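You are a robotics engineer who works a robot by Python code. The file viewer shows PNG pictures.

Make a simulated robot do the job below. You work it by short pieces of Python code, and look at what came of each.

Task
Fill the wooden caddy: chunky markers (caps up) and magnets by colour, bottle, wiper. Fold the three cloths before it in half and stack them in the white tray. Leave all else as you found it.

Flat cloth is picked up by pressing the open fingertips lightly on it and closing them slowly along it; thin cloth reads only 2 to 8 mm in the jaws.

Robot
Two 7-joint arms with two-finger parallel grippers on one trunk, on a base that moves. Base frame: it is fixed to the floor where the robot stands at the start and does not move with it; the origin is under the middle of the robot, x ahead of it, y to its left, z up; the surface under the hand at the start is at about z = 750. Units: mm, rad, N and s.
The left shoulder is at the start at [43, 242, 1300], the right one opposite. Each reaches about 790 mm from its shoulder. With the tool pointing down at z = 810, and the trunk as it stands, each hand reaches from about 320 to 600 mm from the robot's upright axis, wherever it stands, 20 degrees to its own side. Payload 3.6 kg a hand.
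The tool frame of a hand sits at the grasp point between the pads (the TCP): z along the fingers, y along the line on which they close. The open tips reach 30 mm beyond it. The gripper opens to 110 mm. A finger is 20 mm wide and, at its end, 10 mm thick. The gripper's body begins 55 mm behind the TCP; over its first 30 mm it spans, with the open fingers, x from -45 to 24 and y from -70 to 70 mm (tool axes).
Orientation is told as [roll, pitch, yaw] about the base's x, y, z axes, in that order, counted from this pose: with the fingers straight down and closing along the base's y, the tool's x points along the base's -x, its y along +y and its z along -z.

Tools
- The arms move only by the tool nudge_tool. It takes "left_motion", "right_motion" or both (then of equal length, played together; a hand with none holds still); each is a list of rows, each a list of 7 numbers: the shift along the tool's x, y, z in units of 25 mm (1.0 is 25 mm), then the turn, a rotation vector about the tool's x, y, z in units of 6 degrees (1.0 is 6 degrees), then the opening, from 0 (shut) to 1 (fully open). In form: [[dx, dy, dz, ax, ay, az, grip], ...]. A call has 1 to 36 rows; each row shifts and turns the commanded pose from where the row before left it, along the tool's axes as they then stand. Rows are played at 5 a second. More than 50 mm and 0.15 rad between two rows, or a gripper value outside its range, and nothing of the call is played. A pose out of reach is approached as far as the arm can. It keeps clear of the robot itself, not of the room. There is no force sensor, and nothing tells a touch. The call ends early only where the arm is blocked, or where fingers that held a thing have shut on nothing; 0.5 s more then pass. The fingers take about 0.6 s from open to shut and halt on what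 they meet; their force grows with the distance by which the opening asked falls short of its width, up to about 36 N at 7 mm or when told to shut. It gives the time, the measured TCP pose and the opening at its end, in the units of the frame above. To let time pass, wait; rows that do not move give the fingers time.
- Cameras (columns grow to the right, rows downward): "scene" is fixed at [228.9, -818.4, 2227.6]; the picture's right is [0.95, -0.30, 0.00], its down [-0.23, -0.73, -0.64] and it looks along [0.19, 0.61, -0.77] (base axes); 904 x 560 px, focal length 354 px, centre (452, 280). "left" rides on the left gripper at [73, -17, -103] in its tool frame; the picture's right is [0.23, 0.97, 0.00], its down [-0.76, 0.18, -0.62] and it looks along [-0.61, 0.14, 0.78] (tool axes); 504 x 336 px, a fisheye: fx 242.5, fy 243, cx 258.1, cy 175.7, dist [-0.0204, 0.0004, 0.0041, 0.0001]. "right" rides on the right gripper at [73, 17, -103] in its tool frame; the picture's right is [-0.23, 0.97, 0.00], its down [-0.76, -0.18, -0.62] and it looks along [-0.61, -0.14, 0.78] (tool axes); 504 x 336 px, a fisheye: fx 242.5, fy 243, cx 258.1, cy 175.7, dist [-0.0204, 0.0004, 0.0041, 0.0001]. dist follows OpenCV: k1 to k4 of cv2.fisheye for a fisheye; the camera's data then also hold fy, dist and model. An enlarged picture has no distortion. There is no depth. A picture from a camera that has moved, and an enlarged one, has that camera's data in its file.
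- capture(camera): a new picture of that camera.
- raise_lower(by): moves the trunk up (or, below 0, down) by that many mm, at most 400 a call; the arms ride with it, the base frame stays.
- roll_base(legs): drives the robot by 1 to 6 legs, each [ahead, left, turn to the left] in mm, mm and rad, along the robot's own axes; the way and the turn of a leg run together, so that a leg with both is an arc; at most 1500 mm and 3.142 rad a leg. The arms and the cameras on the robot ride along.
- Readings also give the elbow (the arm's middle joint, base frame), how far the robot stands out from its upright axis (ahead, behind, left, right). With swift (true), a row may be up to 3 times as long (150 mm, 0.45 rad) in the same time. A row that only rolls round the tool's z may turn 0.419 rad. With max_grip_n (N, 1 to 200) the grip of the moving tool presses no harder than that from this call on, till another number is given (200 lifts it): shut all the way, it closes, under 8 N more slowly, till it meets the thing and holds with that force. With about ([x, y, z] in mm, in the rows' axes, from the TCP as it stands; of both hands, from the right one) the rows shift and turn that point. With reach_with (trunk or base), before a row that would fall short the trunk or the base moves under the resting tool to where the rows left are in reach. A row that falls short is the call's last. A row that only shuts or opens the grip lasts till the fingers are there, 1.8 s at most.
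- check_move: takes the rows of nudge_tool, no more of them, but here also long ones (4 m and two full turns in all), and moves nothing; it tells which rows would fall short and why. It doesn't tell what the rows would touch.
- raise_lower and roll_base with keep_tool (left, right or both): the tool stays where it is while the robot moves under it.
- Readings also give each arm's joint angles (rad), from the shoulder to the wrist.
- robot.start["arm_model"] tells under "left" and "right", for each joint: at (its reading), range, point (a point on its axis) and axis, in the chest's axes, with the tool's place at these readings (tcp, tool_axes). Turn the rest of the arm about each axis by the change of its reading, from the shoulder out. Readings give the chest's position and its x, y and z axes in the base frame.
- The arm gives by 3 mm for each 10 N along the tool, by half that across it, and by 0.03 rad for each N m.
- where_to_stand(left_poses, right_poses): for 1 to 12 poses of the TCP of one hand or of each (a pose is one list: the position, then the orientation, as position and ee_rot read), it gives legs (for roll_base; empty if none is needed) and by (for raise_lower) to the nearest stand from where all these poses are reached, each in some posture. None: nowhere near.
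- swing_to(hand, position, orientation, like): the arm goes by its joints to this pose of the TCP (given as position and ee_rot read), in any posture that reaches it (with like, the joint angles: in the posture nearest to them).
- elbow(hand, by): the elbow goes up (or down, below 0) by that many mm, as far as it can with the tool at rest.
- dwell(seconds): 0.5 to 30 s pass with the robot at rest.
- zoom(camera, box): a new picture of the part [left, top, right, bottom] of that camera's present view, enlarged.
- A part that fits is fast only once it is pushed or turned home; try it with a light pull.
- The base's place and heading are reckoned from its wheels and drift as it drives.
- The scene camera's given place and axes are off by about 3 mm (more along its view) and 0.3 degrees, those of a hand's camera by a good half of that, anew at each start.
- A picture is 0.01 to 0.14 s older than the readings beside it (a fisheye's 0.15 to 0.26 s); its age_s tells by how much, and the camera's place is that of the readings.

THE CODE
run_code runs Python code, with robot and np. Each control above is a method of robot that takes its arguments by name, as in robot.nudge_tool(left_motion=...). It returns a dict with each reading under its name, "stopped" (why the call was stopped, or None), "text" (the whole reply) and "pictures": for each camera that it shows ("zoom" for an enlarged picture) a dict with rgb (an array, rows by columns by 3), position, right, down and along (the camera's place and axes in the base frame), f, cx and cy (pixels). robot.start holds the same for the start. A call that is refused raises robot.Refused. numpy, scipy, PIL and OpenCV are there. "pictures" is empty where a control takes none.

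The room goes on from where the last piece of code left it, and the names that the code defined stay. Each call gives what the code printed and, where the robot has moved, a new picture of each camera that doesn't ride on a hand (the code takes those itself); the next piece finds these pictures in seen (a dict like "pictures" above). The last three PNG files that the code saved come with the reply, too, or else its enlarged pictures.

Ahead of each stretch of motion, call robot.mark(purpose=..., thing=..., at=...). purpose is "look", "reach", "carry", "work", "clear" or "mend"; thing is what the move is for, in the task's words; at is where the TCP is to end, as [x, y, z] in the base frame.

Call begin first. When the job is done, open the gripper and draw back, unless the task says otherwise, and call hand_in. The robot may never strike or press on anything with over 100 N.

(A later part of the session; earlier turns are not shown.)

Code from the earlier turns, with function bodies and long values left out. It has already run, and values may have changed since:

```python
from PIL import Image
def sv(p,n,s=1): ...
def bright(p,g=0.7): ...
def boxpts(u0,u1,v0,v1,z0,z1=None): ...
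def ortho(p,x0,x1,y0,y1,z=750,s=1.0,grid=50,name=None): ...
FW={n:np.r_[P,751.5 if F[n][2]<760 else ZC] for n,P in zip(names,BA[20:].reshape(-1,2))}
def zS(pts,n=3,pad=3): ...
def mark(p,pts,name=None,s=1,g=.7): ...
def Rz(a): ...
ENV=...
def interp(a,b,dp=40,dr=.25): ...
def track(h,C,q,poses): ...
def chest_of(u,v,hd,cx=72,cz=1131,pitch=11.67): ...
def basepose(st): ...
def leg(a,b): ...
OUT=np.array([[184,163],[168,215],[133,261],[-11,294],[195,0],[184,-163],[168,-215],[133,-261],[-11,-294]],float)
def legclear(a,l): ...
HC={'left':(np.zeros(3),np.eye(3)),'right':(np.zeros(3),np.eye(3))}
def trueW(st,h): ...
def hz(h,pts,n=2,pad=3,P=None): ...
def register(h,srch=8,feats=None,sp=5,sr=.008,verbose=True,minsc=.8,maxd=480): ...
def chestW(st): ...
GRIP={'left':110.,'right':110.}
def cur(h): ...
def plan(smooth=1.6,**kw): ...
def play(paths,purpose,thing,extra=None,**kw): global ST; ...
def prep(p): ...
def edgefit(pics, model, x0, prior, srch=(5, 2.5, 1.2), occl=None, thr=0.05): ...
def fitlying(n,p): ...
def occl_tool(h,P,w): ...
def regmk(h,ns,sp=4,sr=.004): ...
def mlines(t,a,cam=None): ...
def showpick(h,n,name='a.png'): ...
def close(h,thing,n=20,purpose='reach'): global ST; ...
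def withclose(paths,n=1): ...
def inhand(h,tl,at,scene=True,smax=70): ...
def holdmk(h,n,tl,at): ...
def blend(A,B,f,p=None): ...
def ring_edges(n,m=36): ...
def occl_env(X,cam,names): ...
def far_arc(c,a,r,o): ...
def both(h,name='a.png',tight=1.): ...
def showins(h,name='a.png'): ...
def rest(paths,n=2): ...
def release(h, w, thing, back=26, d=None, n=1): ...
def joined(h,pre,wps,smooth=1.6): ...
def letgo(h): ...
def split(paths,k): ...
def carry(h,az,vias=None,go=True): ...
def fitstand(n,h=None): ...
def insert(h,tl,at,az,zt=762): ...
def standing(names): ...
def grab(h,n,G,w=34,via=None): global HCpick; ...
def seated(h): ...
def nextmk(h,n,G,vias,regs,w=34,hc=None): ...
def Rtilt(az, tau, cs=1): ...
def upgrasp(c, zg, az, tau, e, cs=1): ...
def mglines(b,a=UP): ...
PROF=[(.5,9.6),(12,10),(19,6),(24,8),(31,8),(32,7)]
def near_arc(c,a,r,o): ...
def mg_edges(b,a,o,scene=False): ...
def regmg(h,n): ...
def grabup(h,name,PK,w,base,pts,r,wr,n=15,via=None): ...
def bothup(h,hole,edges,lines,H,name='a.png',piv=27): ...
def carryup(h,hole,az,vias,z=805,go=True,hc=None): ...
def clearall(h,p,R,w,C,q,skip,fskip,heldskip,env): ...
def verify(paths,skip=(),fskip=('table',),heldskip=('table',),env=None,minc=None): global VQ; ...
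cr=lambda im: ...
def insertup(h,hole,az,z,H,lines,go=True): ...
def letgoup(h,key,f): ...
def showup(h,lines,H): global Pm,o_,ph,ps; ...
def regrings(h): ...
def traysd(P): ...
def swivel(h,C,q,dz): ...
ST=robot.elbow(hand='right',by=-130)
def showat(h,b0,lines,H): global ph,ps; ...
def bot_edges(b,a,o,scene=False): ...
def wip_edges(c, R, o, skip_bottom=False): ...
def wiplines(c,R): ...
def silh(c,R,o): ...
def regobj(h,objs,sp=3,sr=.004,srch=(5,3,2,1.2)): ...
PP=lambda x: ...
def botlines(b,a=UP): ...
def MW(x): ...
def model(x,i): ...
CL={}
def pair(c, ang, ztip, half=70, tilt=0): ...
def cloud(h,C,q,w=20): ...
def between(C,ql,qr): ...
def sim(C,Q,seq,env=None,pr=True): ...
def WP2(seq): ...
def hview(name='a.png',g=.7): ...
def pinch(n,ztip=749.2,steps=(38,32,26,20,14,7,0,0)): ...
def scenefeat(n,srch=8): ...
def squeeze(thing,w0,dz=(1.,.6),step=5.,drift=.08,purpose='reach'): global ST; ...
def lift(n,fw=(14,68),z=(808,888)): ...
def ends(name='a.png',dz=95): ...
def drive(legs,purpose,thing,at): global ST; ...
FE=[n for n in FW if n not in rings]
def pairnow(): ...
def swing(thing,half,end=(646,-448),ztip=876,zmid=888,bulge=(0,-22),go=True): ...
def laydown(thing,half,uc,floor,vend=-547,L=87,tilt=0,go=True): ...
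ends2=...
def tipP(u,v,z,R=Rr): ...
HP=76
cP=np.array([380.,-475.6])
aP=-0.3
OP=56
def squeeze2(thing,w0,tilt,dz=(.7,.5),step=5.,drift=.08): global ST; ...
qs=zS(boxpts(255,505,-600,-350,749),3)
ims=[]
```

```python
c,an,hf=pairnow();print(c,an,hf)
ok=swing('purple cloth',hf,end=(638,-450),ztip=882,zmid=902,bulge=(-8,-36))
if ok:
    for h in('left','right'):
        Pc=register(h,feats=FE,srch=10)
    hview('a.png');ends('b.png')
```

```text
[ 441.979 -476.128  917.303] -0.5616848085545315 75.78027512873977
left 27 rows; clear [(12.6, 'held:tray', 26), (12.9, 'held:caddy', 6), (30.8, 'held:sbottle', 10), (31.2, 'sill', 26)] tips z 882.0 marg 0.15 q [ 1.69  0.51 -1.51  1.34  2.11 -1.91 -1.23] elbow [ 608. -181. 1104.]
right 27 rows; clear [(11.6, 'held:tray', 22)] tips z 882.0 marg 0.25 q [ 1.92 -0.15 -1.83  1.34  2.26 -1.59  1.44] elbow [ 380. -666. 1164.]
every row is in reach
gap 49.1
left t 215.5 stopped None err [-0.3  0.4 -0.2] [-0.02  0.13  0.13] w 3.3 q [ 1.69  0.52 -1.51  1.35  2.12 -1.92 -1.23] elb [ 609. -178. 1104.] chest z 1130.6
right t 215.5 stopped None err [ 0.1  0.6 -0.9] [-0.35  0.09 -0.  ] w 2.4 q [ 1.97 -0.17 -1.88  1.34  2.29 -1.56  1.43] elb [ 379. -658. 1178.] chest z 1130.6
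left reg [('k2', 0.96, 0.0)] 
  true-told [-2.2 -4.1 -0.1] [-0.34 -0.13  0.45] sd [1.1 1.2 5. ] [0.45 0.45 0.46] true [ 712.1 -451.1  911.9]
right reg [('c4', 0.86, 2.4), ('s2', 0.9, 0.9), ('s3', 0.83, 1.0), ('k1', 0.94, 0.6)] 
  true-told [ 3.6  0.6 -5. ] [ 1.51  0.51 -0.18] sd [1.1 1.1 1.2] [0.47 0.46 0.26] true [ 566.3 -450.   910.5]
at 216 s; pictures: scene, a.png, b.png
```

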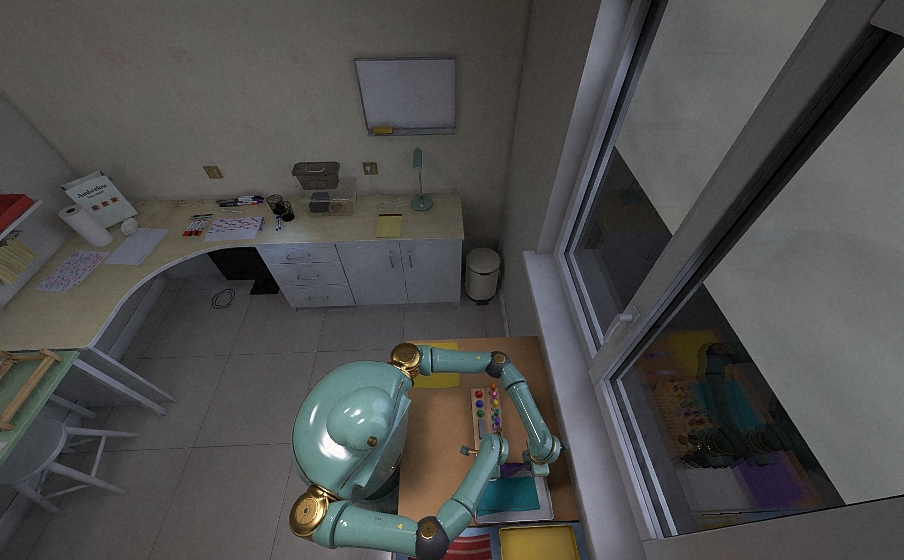

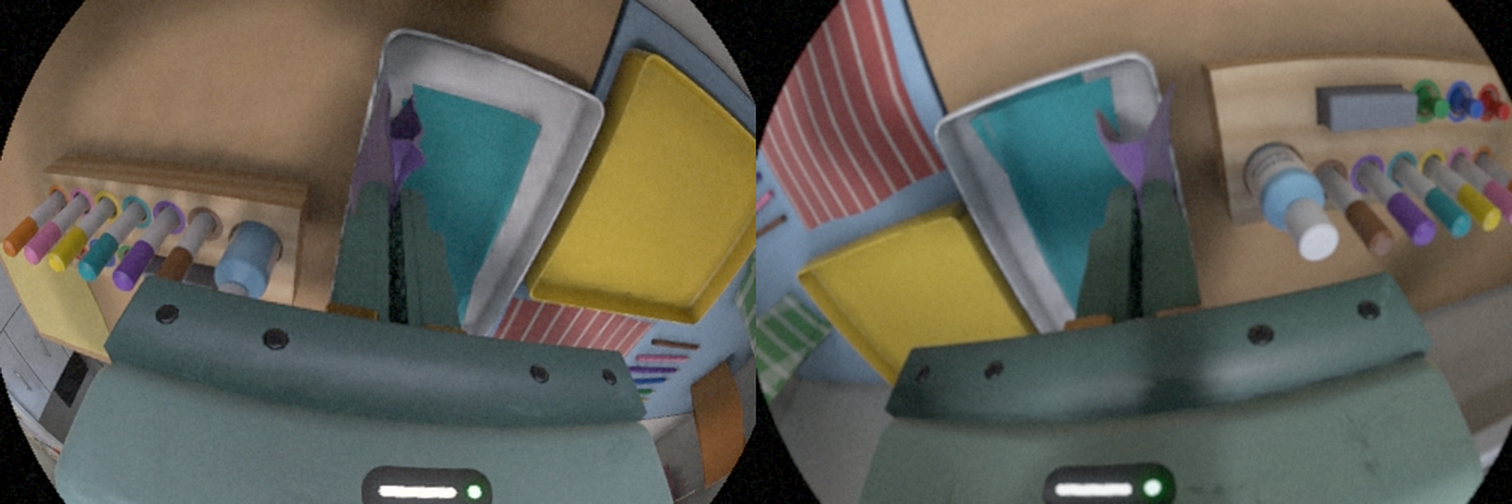

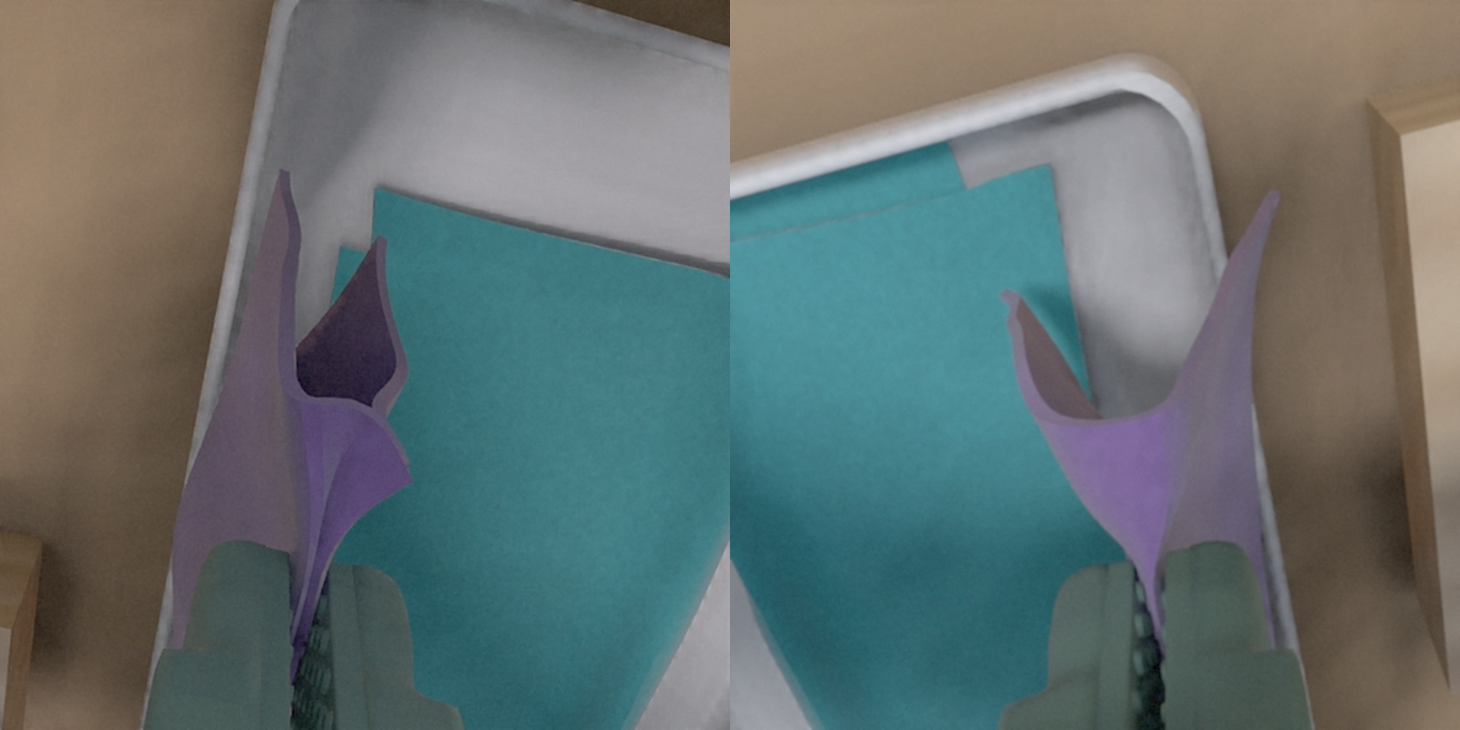

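```python
HC['left']=(np.array([-1.5,-4.,.8]),HC['left'][1]);HC['right']=(np.array([3.4,.4,-5.1]),HC['right'][1])
def laydown2(thing,half,uc,floor,vend=-548,L=89,go=True):
    pts=[(vend+96,floor+L+8,.4),(vend+84,floor+L-3,.25),(vend+64,floor+L-15,.3),(vend+34,floor+42,.3),(vend+8,floor+17,.3),(vend,floor+11,.15)]
    seq=[(pair([uc,v],-90,z,half),0,s) for v,z,s in pts]
    paths=rest(plan(**WP2(seq)))
    ok=verify(paths);print('gap',min(between(chestW(ST),a,b) for a,b in zip(VQ['left'],VQ['right'])))
    if ok and go: play(paths,'carry',thing);return True
if laydown2('purple cloth',75.,638,755.5):
    hview('a.png');ends2('b.png');sv(bright(zS(boxpts(500,800,-610,-420,749,800),3),.7),'c.png')
```

```text
left 16 rows; clear [(18.0, 'sill', 2), (37.4, 'tray', 15)] tips z 766.5 marg 0.47 q [ 1.5   0.07 -1.5   0.7   1.85 -1.67 -1.52] elbow [ 562. -307. 1043.]
right 16 rows; clear [(35.0, 'tray', 10)] tips z 766.5 marg 0.23 q [ 1.71  0.04 -1.95  1.33  1.99 -1.4   1.23] elbow [ 361. -725. 1095.]
every row is in reach
gap 45.0
left t 219.3 stopped None err [ 0.2 -0.4  0.8] [-0.42 -0.04  0.13] w 3.3 q [ 1.49  0.09 -1.48  0.73  1.84 -1.68 -1.52] elb [ 564. -303. 1041.] chest z 1130.6
right t 219.3 stopped None err [ 1.1 -0.2 -0.4] [-0.01  0.21  0.17] w 2.4 q [ 1.74  0.04 -1.98  1.36  2.   -1.39  1.24] elb [ 362. -723. 1105.] chest z 1130.6
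at 219 s; pictures: scene, a.png, b.png, c.png
```

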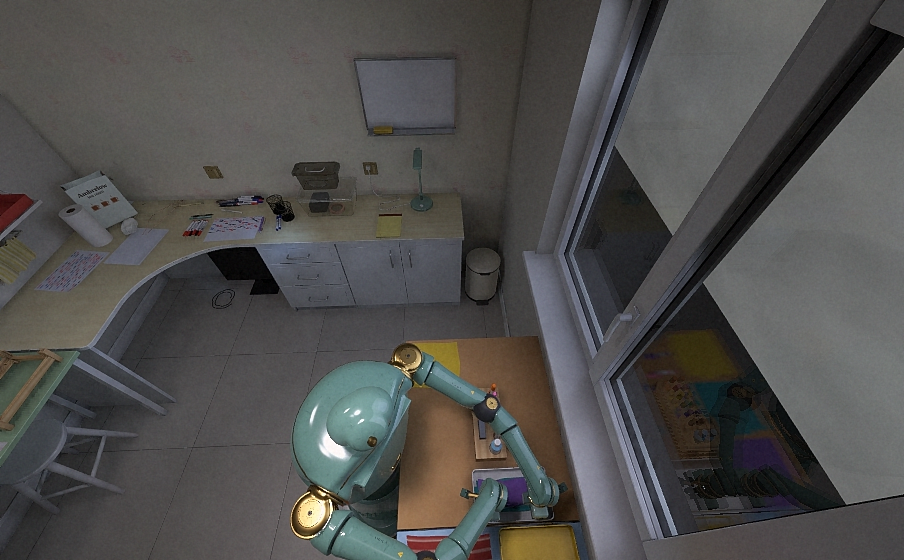

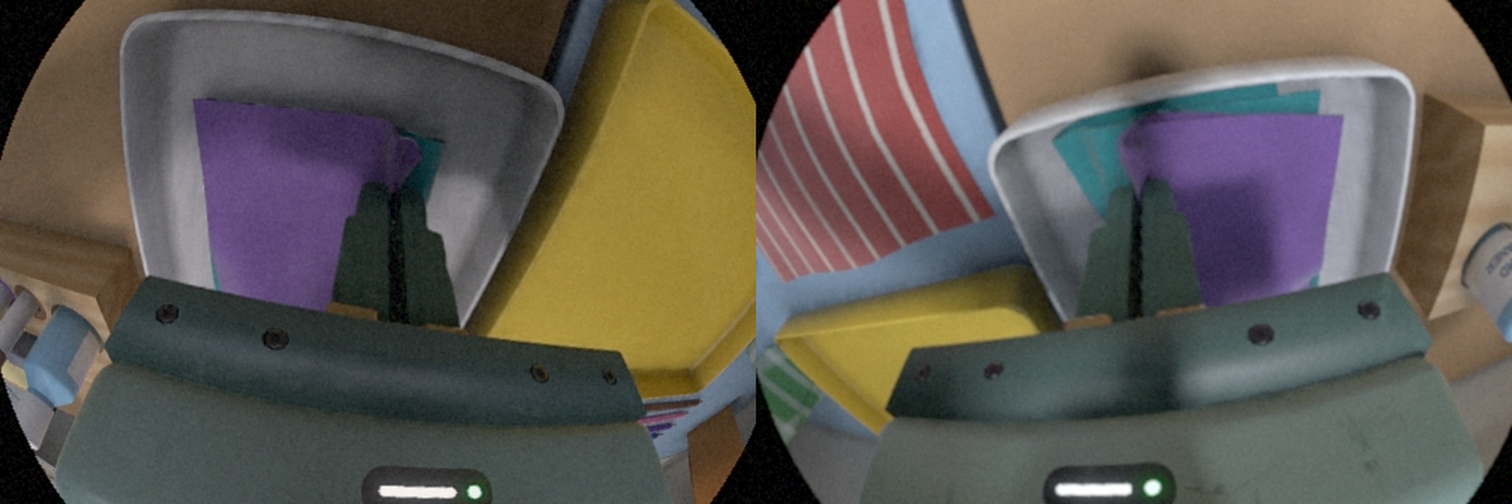

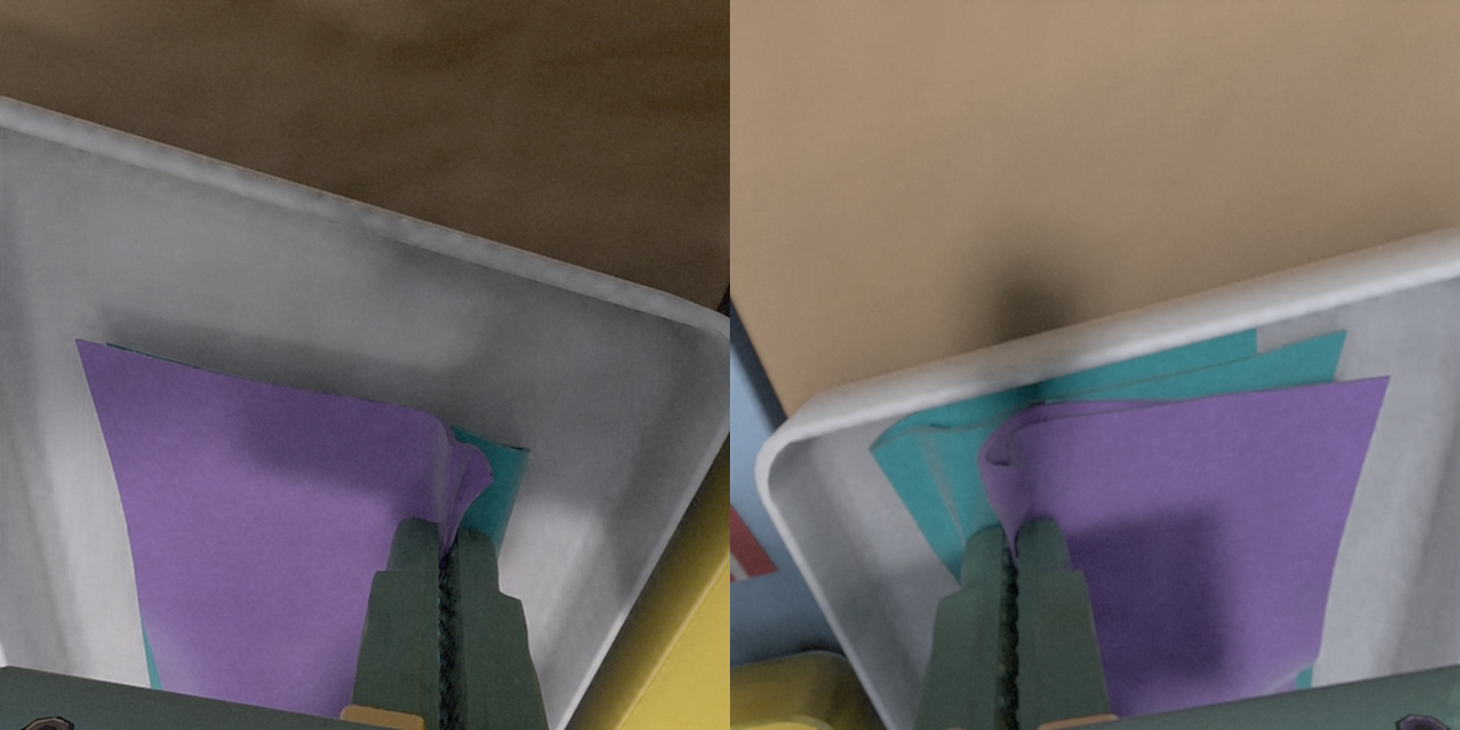

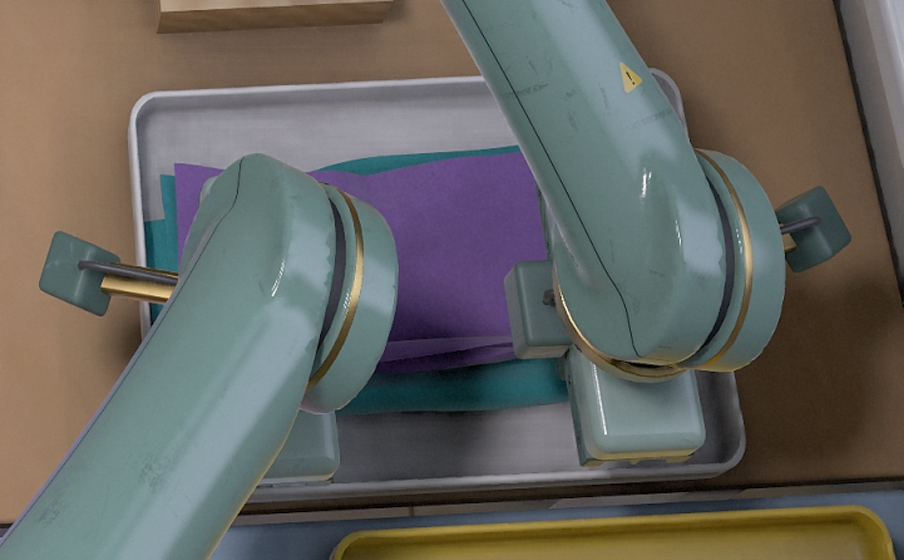

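```python
ims=[]
for h,(u0,u1) in(('left',(725,760)),('right',(520,560))):
    q=hz(h,boxpts(u0,u1,-565,-450,756),5);ims.append(mark(q,[],None,1.5,.55))
Image.fromarray(np.hstack(ims)).save('a.png')
sv(bright(zS(boxpts(540,720,-560,-445,755),5),.55),'b.png')
ims=[]
for h,(u0,u1) in(('left',(650,760)),('right',(520,630))):
    q=hz(h,boxpts(u0,u1,-520,-445,756),5);ims.append(mark(q,[],None,1.5,.55))
Image.fromarray(np.hstack(ims)).save('c.png')
```

```text
at 219 s; pictures: a.png, b.png, c.png
```

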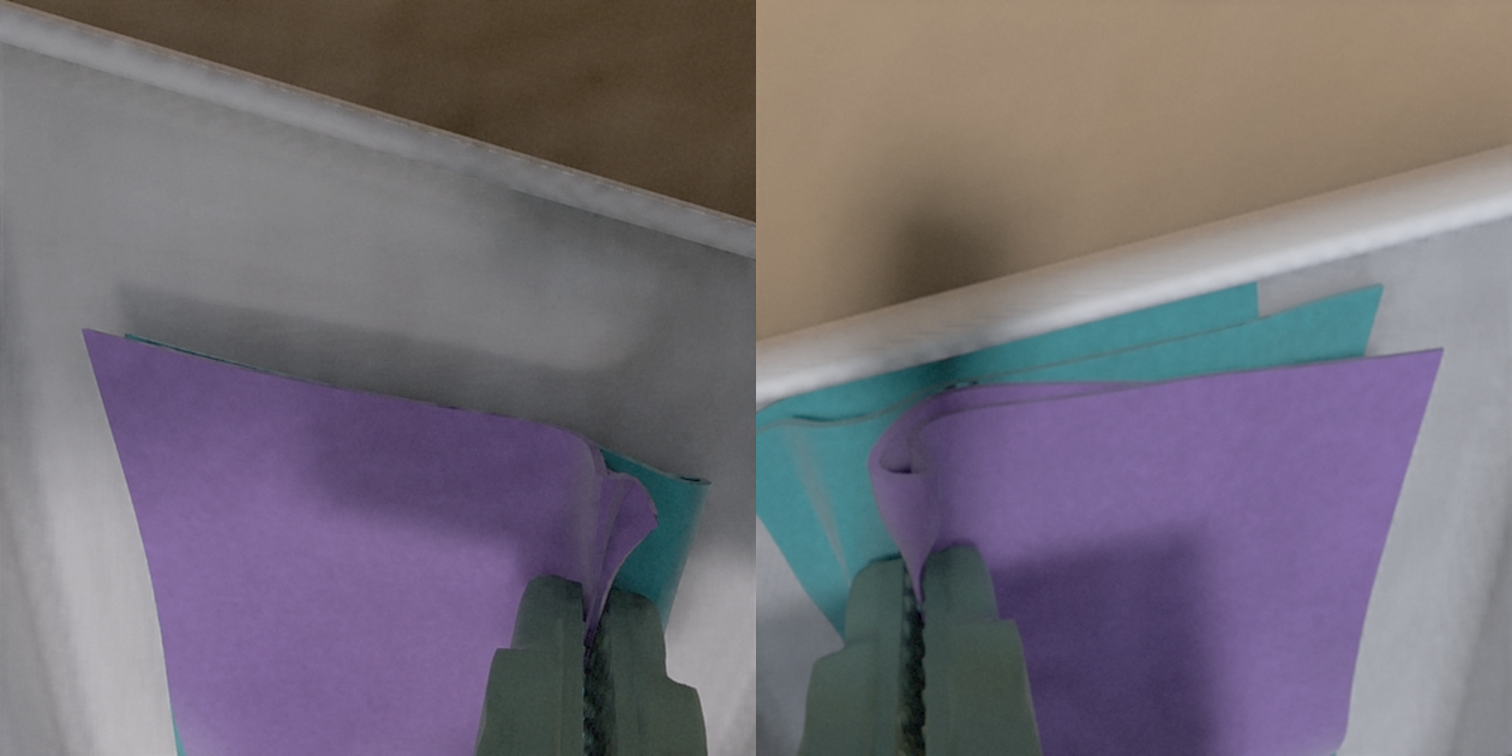

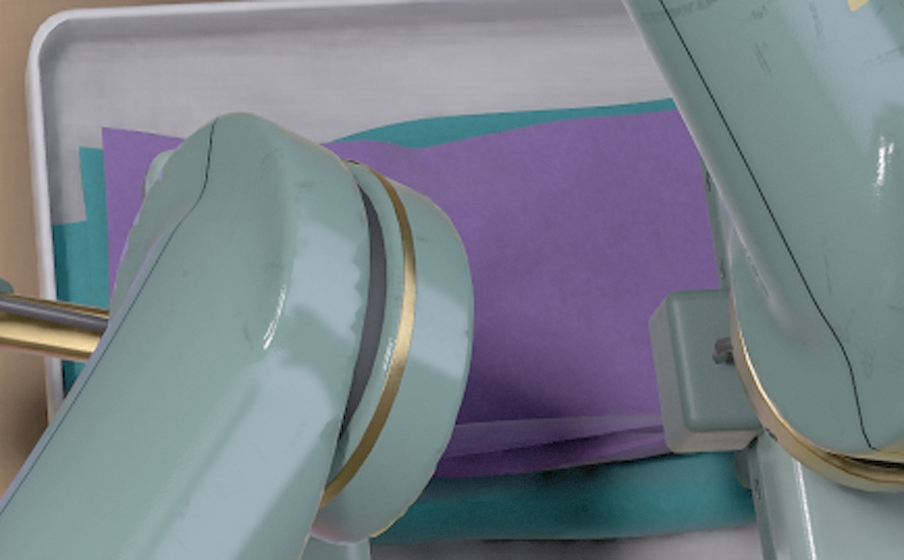

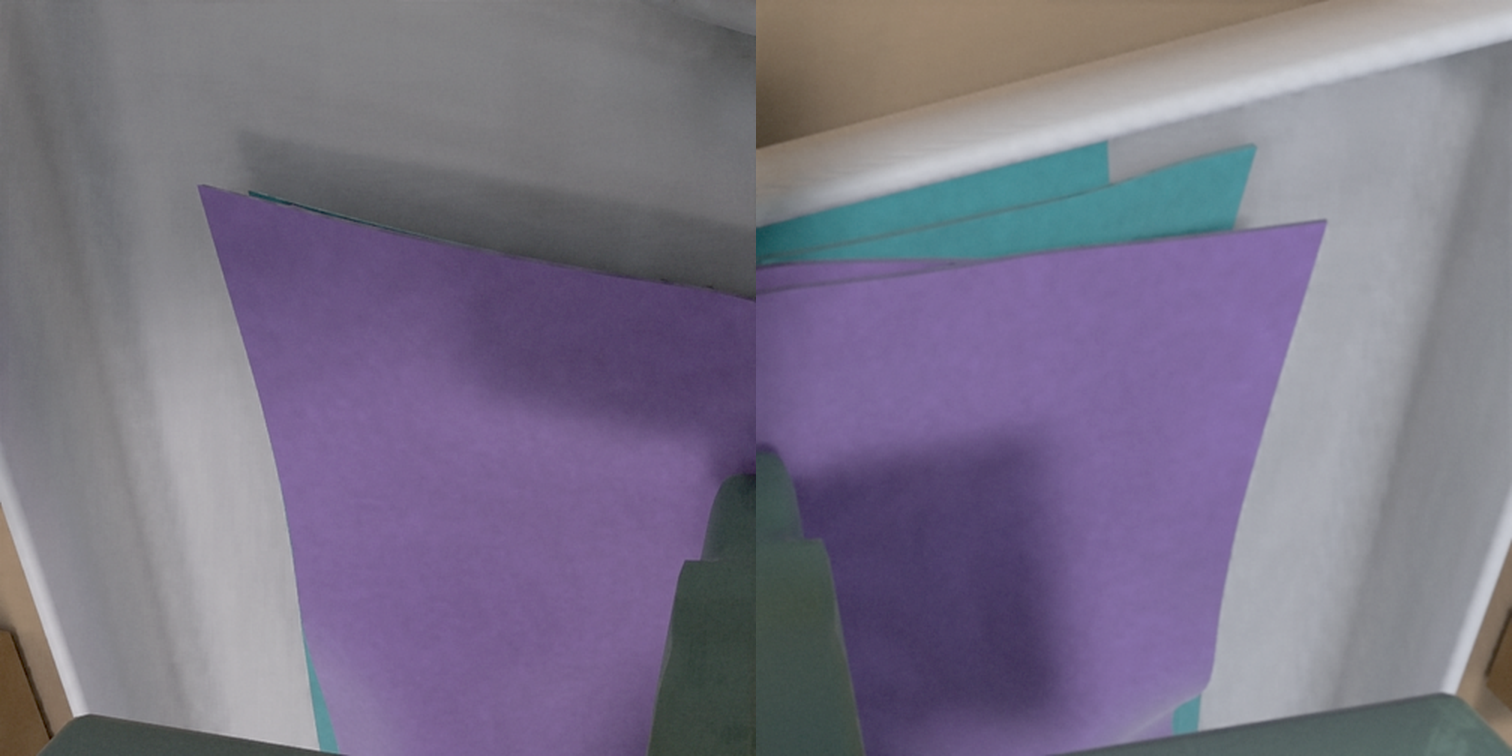

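```python
def release(thing,z0,v0):
    c,an,hf=pairnow()
    seq=[(pair([c[0],v0-5],-90,z0+.5,hf),18,.12),(pair([c[0],v0-16],-90,z0+3,hf),20,.2),(pair([c[0],v0-19],-90,z0+18,hf),22,.3),(pair([c[0]-4,v0-9],-90,z0+52,hf),30,.5),(pair([c[0]-18,-528],-90,865,hf),45,.6)]
    paths=rest(plan(**WP2(seq)))
    for h in paths:
        p,R=cur(h); paths[h]=[(p,R,14.)]+[(p_,R_,max(w_,16.)) for p_,R_,w_ in paths[h]]
    if verify(paths,minc=4): return play(paths,'clear',thing)
if release('purple cloth',766.5,-548):
    hview('a.png')
    ql=hz('left',boxpts(520,780,-590,-445,757),3);qr=hz('right',boxpts(520,780,-590,-445,757),3)
    Image.fromarray(np.hstack([mark(q,[],None,1.5,.55) for q in(ql,qr)])).save('b.png')
    sv(bright(zS(boxpts(500,800,-610,-420,749,800),3),.7),'c.png')
print(OUT.min(0),OUT.max(0),np.linalg.norm(OUT,axis=1).max())
```

```text
left 12 rows; clear [(10.6, 'tray', 4), (19.5, 'sill', 5)] tips z 767.1 marg 0.39 q [ 1.64  0.26 -1.46  1.11  2.04 -1.92 -1.21] elbow [ 593. -257. 1087.]
right 12 rows; clear [(10.6, 'tray', 4)] tips z 766.1 marg 0.43 q [ 1.94  0.07 -1.91  1.52  2.19 -1.49  1.36] elbow [ 357. -731. 1169.]
every row is in reach
left t 222.6 stopped None err [ 0.2 -0.2  0.4] [ 0.04  0.08 -0.27] w 45.3 q [ 1.64  0.27 -1.48  1.11  2.05 -1.91 -1.23] elb [ 593. -255. 1090.] chest z 1131.0
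right t 222.6 stopped None err [-1.2 -0.6  0.1] [ 0.05 -0.3  -0.11] w 45.6 q [ 1.96  0.07 -1.91  1.56  2.18 -1.5   1.39] elb [ 355. -732. 1176.] chest z 1131.0
[ -11. -294.] [195. 294.] 294.20571034566956
at 223 s; pictures: scene, a.png, b.png, c.png
```

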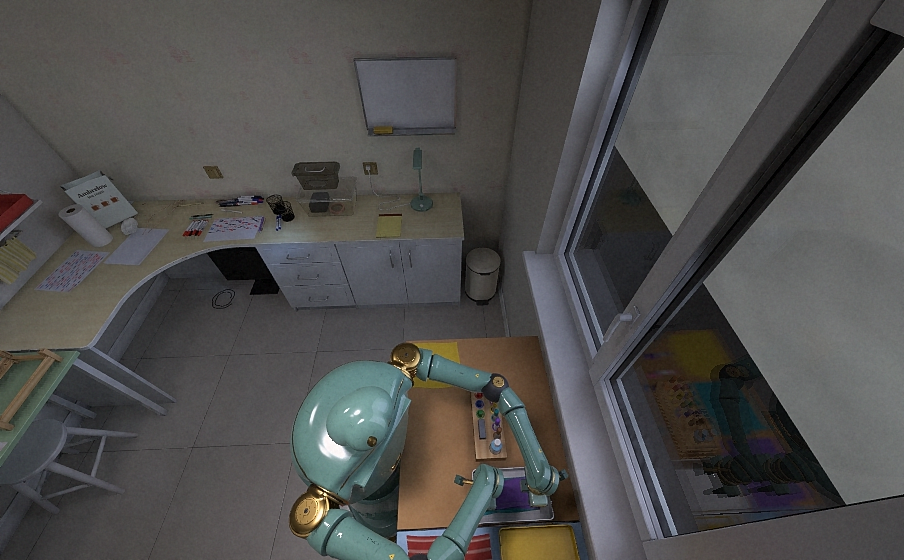

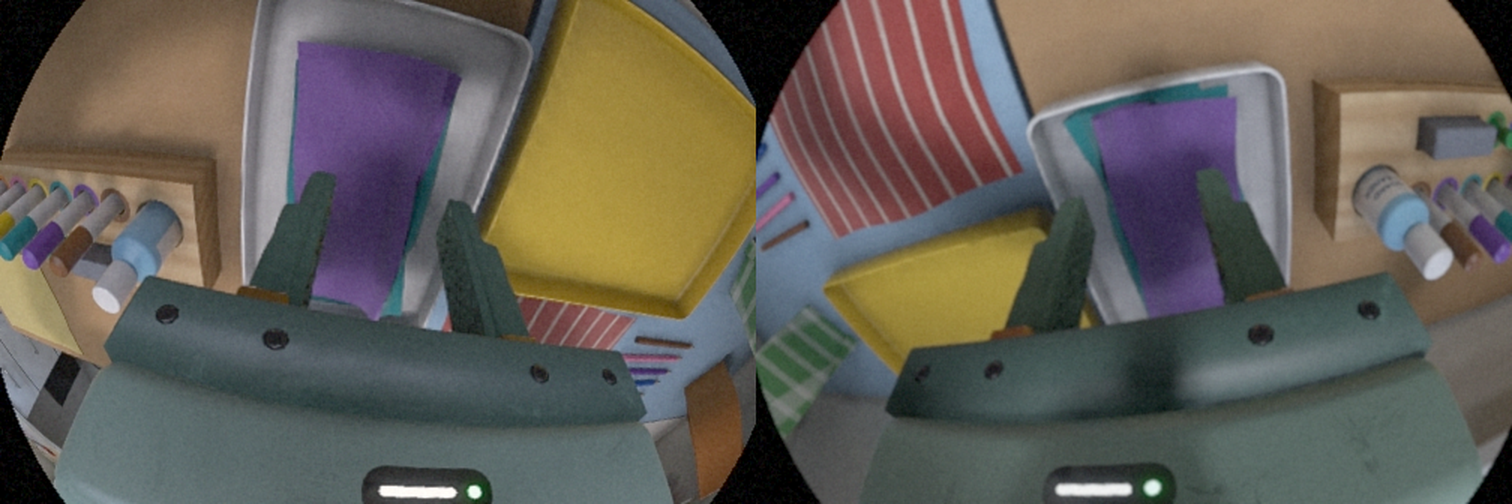

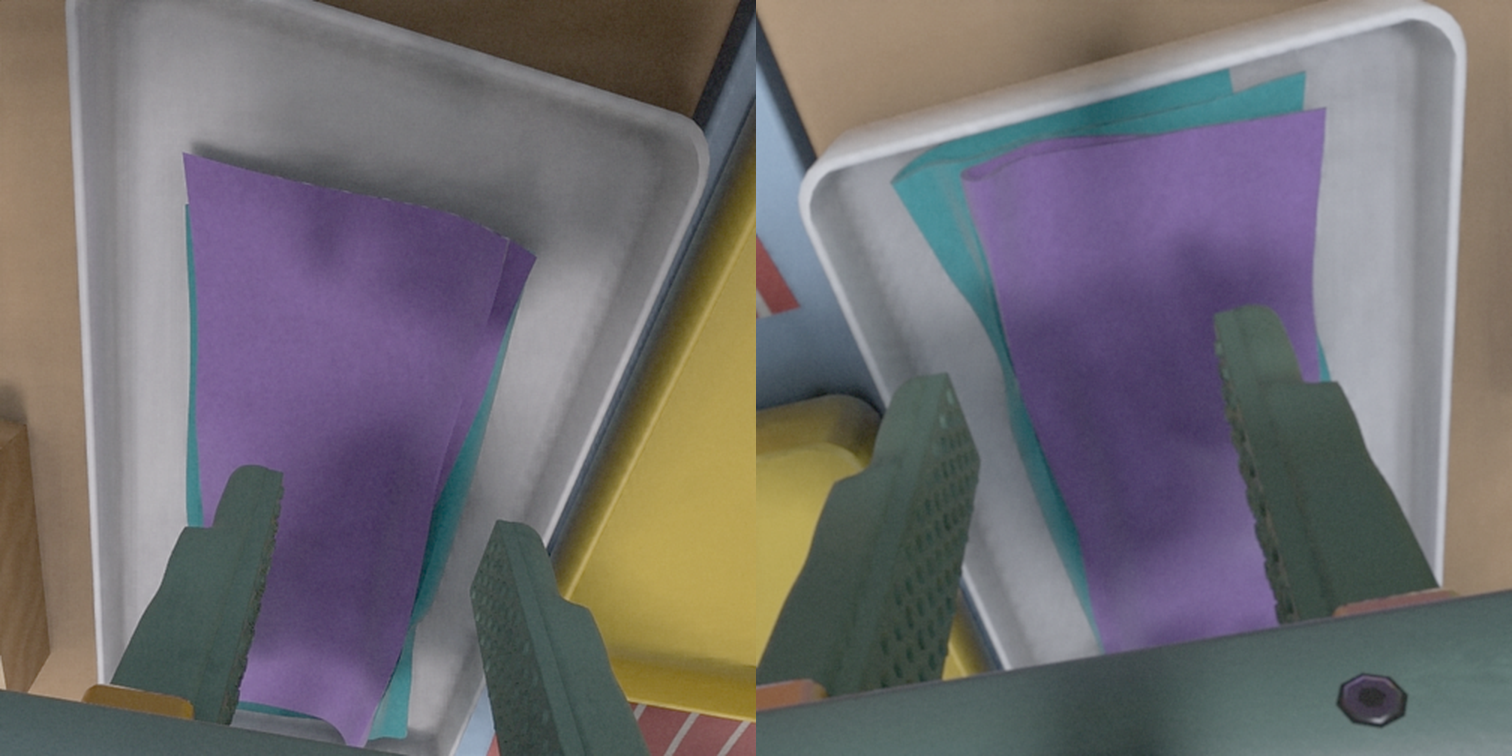

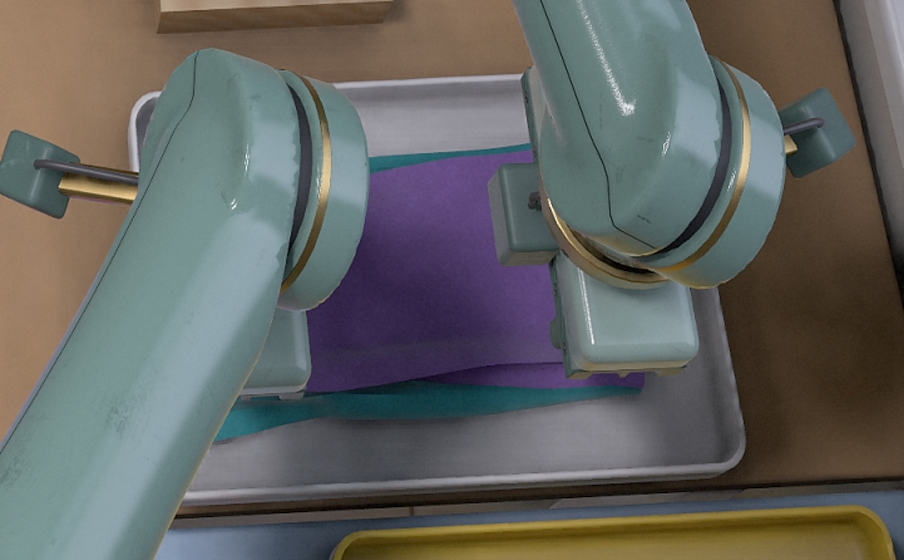

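```python
cY=np.array([379.2,11.1]);aY=.16
B0=basepose(ST);print(B0,chestW(ST)[0],chest_of(*B0)[0])
Q0={h:np.array(ST[h+'_joint angles']) for h in('left','right')}
def rel(P,a,b):
    # pose that rides with the base from stand a to stand b
    Rr=Rz(b[2]-a[2]);return {h:(Rr@(P[h][0]-[a[0],a[1],0])+[b[0],b[1],0],Rr@P[h][1]) for h in P}
def trial(B,pr=False):
    l=leg(B0,B);m,_=legclear(B0,l)
    if m<25: return None
    C0=chest_of(*B0);C1=chest_of(*B)
    up=pair(cY+[25,0],aY,850,HP);u0=rel(up,B,B0)
    Q=dict(Q0);mm=9;gap=99
    prev={h:cur(h) for h in Q}
    for C,P in((C0,u0),(None,up),(C1,pair(cY,aY,747,HP)),(C1,pair(cY+[12,0],aY,808,HP)),(C1,pair(cY+[40,0],aY,895,HP))):
        if C is None: prev=P;continue
        for h in Q:
            t=track(h,C,Q[h],interp(prev[h],P[h],30,.2))
            if t is None: return None
            Q[h]=t['Q'][-1];mm=min(mm,t['m'])
        prev=P;gap=min(gap,between(C,Q['left'],Q['right']))
    return round(m),round(mm,2),gap,np.round(l,2)
for B in[(104,-230,15),(104,-230,30),(104,-200,10),(104,-200,20),(104,-200,30),(104,-170,5),(104,-170,15),(104,-170,25),(104,-140,15),(104,-140,25),(80,-170,10),(80,-170,20),(80,-140,10),(80,-140,20),(60,-120,10),(60,-120,20)]:
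    print(B,trial(B))
```

```text
[ 104.256 -338.36   -26.943] [ 169.256 -371.73  1131.   ] [ 168.441 -370.984 1131.   ]
(104, -230, 15) (33, np.float64(0.16), 52.0, array([-11.79, 110.19,   0.73]))
(104, -230, 30) None
(104, -200, 10) (43, np.float64(0.07), 52.0, array([-21.  , 139.21,   0.64]))
(104, -200, 20) (34, np.float64(0.23), 52.0, array([ -8.88, 142.03,   0.82]))
(104, -200, 30) (26, np.float64(0.29), 52.0, array([  3.58, 144.18,   0.99]))
(104, -170, 5) None
(104, -170, 15) (43, np.float64(0.14), 52.0, array([-18.17, 171.22,   0.73]))
(104, -170, 25) (35, np.float64(0.27), 52.0, array([ -3.22, 174.24,   0.91]))
(104, -140, 15) (27, np.float64(0.15), 52.0, array([-21.36, 201.73,   0.73]))
(104, -140, 25) (38, np.float64(0.16), 52.0, array([ -3.75, 205.29,   0.91]))
(80, -170, 10) (53, np.float64(0.15), 52.0, array([-49.65, 165.81,   0.64]))
(80, -170, 20) (45, np.float64(0.31), 52.0, array([-35.39, 171.33,   0.82]))
(80, -140, 10) (36, np.float64(0.15), 52.0, array([-54.15, 196.  ,   0.64]))
(80, -140, 20) (47, np.float64(0.29), 52.0, array([-37.26, 202.13,   0.82]))
(60, -120, 10) (38, np.float64(0.23), 52.0, array([-77.27, 213.13,   0.64]))
(60, -120, 20) (46, np.float64(0.26), 52.0, array([-59.03, 221.42,   0.82]))
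at 223 s; pictures: none, as the robot has not moved
```

```python
print({k:v for k,v in ST.items() if 'stand' in k or 'out' in k})
p=zS(boxpts(-100,330,-640,-100,600,800),3)
th=np.linspace(0,2*np.pi,73)
circ=lambda r,z:np.c_[B0[0]+r*np.cos(th),B0[1]+r*np.sin(th),z+0*th]
mark(p,[circ(142,749),np.array([[246,-600,749],[246,100,749.]])],'a.png',1,.55)
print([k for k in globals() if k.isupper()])
```

```text
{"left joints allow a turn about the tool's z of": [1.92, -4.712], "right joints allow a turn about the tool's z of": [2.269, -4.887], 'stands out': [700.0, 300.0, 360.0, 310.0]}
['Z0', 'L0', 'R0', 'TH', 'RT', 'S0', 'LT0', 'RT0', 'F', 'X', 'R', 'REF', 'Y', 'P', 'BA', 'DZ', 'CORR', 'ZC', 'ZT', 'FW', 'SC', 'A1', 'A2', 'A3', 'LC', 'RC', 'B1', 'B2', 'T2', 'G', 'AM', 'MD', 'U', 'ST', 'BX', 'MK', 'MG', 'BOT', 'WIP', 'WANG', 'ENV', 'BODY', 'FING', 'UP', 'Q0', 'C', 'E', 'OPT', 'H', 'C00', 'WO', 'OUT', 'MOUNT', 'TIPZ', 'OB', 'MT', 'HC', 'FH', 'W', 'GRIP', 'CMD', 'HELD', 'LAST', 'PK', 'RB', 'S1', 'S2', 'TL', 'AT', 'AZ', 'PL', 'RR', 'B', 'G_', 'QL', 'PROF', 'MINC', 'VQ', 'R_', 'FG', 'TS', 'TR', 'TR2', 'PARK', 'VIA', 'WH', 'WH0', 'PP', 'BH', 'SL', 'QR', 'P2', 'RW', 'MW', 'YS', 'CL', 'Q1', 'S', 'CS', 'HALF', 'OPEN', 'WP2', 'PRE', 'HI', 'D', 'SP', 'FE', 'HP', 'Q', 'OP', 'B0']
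at 223 s; pictures: a.png
```

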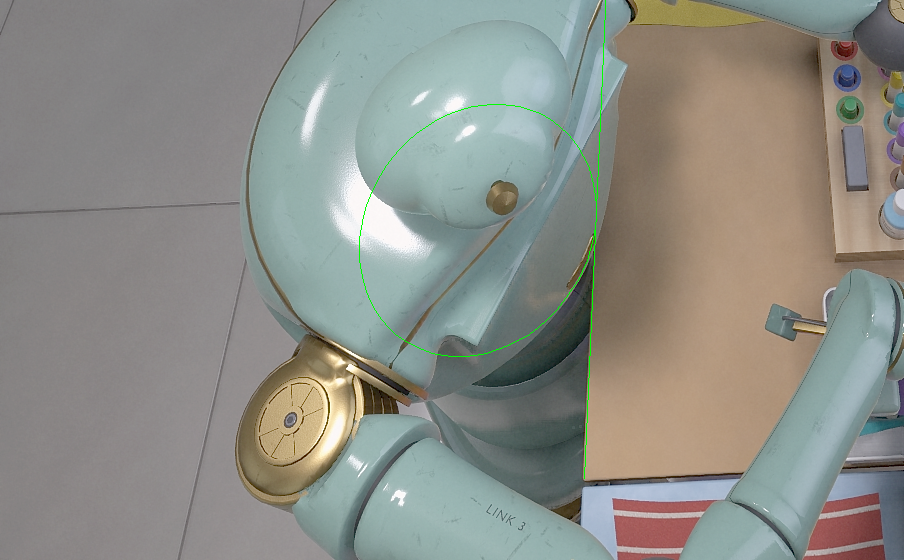

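```python
print(PROF)
def umax(a,l):
    p=np.array(a,float);m=p[0]
    for k in range(50):
        p[:2]+=(Rz(p[2]+np.degrees(l[2])/100)@[l[0]/50,l[1]/50,0])[:2];p[2]+=np.degrees(l[2])/50;m=max(m,p[0])
    return m
for B in[(80,-170,20),(65,-170,18),(60,-160,18),(50,-160,16),(55,-150,18),(45,-170,15),(45,-150,15)]:
    print(B,trial(B),round(umax(B0,leg(B0,B)),1))
```

```text
[(0.5, 9.6), (12, 10), (19, 6), (24, 8), (31, 8), (32, 7)]
(80, -170, 20) (45, np.float64(0.31), 52.0, array([-35.39, 171.33,   0.82])) 111.8
(65, -170, 18) (51, np.float64(0.33), 52.0, array([-53.63, 169.09,   0.78])) 107.3
(60, -160, 18) (52, np.float64(0.35), 52.0, array([-59.54, 178.92,   0.78])) 106.9
(50, -160, 16) (54, np.float64(0.35), 52.0, array([-72.71, 176.48,   0.75])) 105.1
(55, -150, 18) (53, np.float64(0.37), 52.0, array([-65.46, 188.75,   0.78])) 106.6
(45, -170, 15) (55, np.float64(0.36), 52.0, array([-78.18, 164.94,   0.73])) 104.4
(45, -150, 15) (56, np.float64(0.36), 52.0, array([-80.31, 185.28,   0.73])) 104.8
at 223 s; pictures: none, as the robot has not moved
```

```python
BY=np.array([45.,-170,15]);lY=leg(B0,BY)
def along(a,l,f):
    p=np.array(a,float)
    for k in range(20):
        p[:2]+=(Rz(p[2]+np.degrees(l[2])*f/40)@[l[0]*f/20,l[1]*f/20,0])[:2];p[2]+=np.degrees(l[2])*f/20
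    return p
def driveclear(a,l,P,Q,w):
    best={}
    for f in np.linspace(0,1,15):
        b=along(a,l,f);Pb=rel(P,a,b);C=chest_of(*b)
        for h in P:
            for n,c in clearall(h,*Pb[h],w,C,Q[h],(),(),(),ENV).items():
                if n not in best or c<best[n][0]: best[n]=(round(float(c),1),n,h,round(f,2))
    return sorted(best.values())[:4]
up=pair(cY+[8,0],aY,848,HP);u0=rel(up,BY,B0)
cc=(u0['left'][0]+u0['right'][0])/2;print(cc)
seq=[(pair([555,-500],-68,862,HP),OP,.8),(u0,OP,.8)]
paths=rest(plan(smooth=2.2,**WP2(seq)),1)
ok=verify(paths);g=min(between(chestW(ST),a,b) for a,b in zip(VQ['left'],VQ['right']));print(ok,g)
dc=driveclear(B0,lY,u0,{h:VQ[h][-1] for h in VQ},OP);print(dc)
if ok and g>15 and dc[0][0]>25:
    if play(paths,'reach','yellow cloth'):
        drive([lY],'reach','yellow cloth',up['left'][0])
        sv(bright(zS(boxpts(500,800,-610,-420,749,800),3),.7),'b.png')
        hview('a.png')
```

```text
[ 479.833 -432.381  878.   ]
left 12 rows; clear [(23.7, 'sbottle', 6)] tips z 848.0 marg 0.3 q [ 1.73  0.77 -1.74  2.22  1.95 -1.72  0.15] elbow [ 602.  -99. 1112.]
right 12 rows; clear [] tips z 848.0 marg 0.48 q [ 1.88  0.15 -1.86  2.    1.99 -1.52  0.98] elbow [ 346. -754. 1151.]
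every row is in reach
True 48.2
[(20.3, 'sbottle', 'left', np.float64(0.07)), (28.0, 'pwiper', 'left', np.float64(0.14)), (30.0, 'pblue', 'left', np.float64(0.36)), (30.0, 'pgreen', 'left', np.float64(0.29))]
at 223 s; pictures: scene
```

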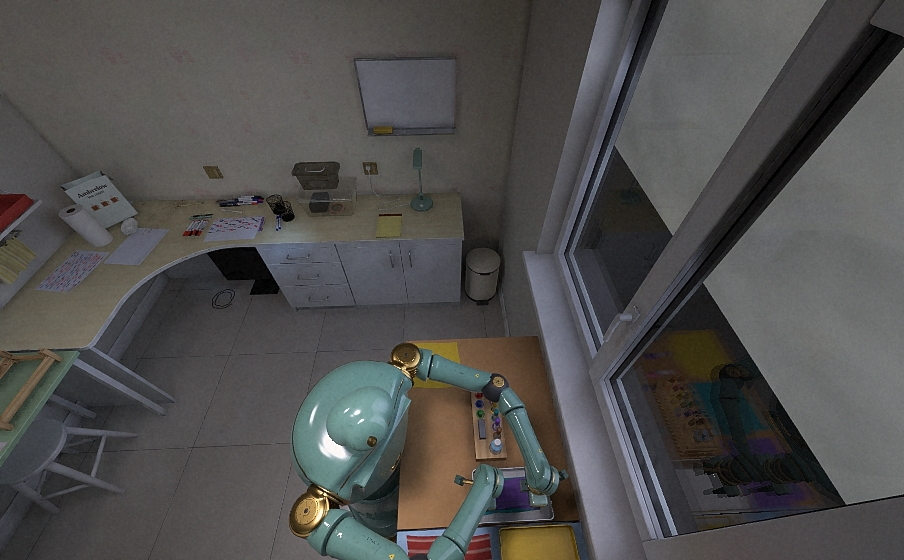

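```python
up=pair(cY+[-4,-14],aY,878,HP);u0=rel(up,BY,B0)
seq=[(pair([550,-500],-68,876,HP),OP,.8),(u0,OP,.8)]
paths=rest(plan(smooth=2.2,**WP2(seq)),1)
ok=verify(paths);g=min(between(chestW(ST),a,b) for a,b in zip(VQ['left'],VQ['right']));print(ok,g)
dc=driveclear(B0,lY,u0,{h:VQ[h][-1] for h in VQ},OP);print(dc)
if ok and g>15 and dc[0][0]>30:
    if play(paths,'reach','yellow cloth'):
        drive([lY],'reach','yellow cloth',up['left'][0])
        sv(bright(zS(boxpts(500,800,-610,-420,749,800),3),.7),'b.png')
        hview('a.png')
```

```text
left 12 rows; clear [(37.1, 'sbottle', 6)] tips z 866.0 marg 0.24 q [ 1.83  0.75 -1.74  2.28  2.05 -1.74  0.23] elbow [ 604. -106. 1135.]
right 12 rows; clear [] tips z 865.7 marg 0.42 q [ 1.95  0.18 -1.82  2.09  2.07 -1.55  1.03] elbow [ 339. -761. 1174.]
every row is in reach
True 48.2
[(45.1, 'sbottle', 'left', np.float64(0.07)), (58.0, 'pwiper', 'left', np.float64(0.14)), (60.5, 'spurple', 'left', np.float64(0.21)), (61.2, 'pgreen', 'left', np.float64(0.29))]
left t 225.4 stopped None err [-0.7 -1.  -0.2] [ 0.26 -0.12  0.17] w 56.4 q [ 1.83  0.76 -1.74  2.28  2.06 -1.75  0.22] elb [ 603. -104. 1136.] chest z 1131.0
right t 225.4 stopped None err [0.3 0.6 0.3] [-0.01 -0.07  0.16] w 55.5 q [ 1.98  0.17 -1.82  2.11  2.08 -1.55  1.04] elb [ 340. -757. 1184.] chest z 1131.0
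base [  44.4 -174.1   16. ] None 228.0 [(56.4, array([367.,  73., 908.])), (55.5, array([375., -79., 909.]))]
at 228 s; pictures: scene, b.png, a.png
```

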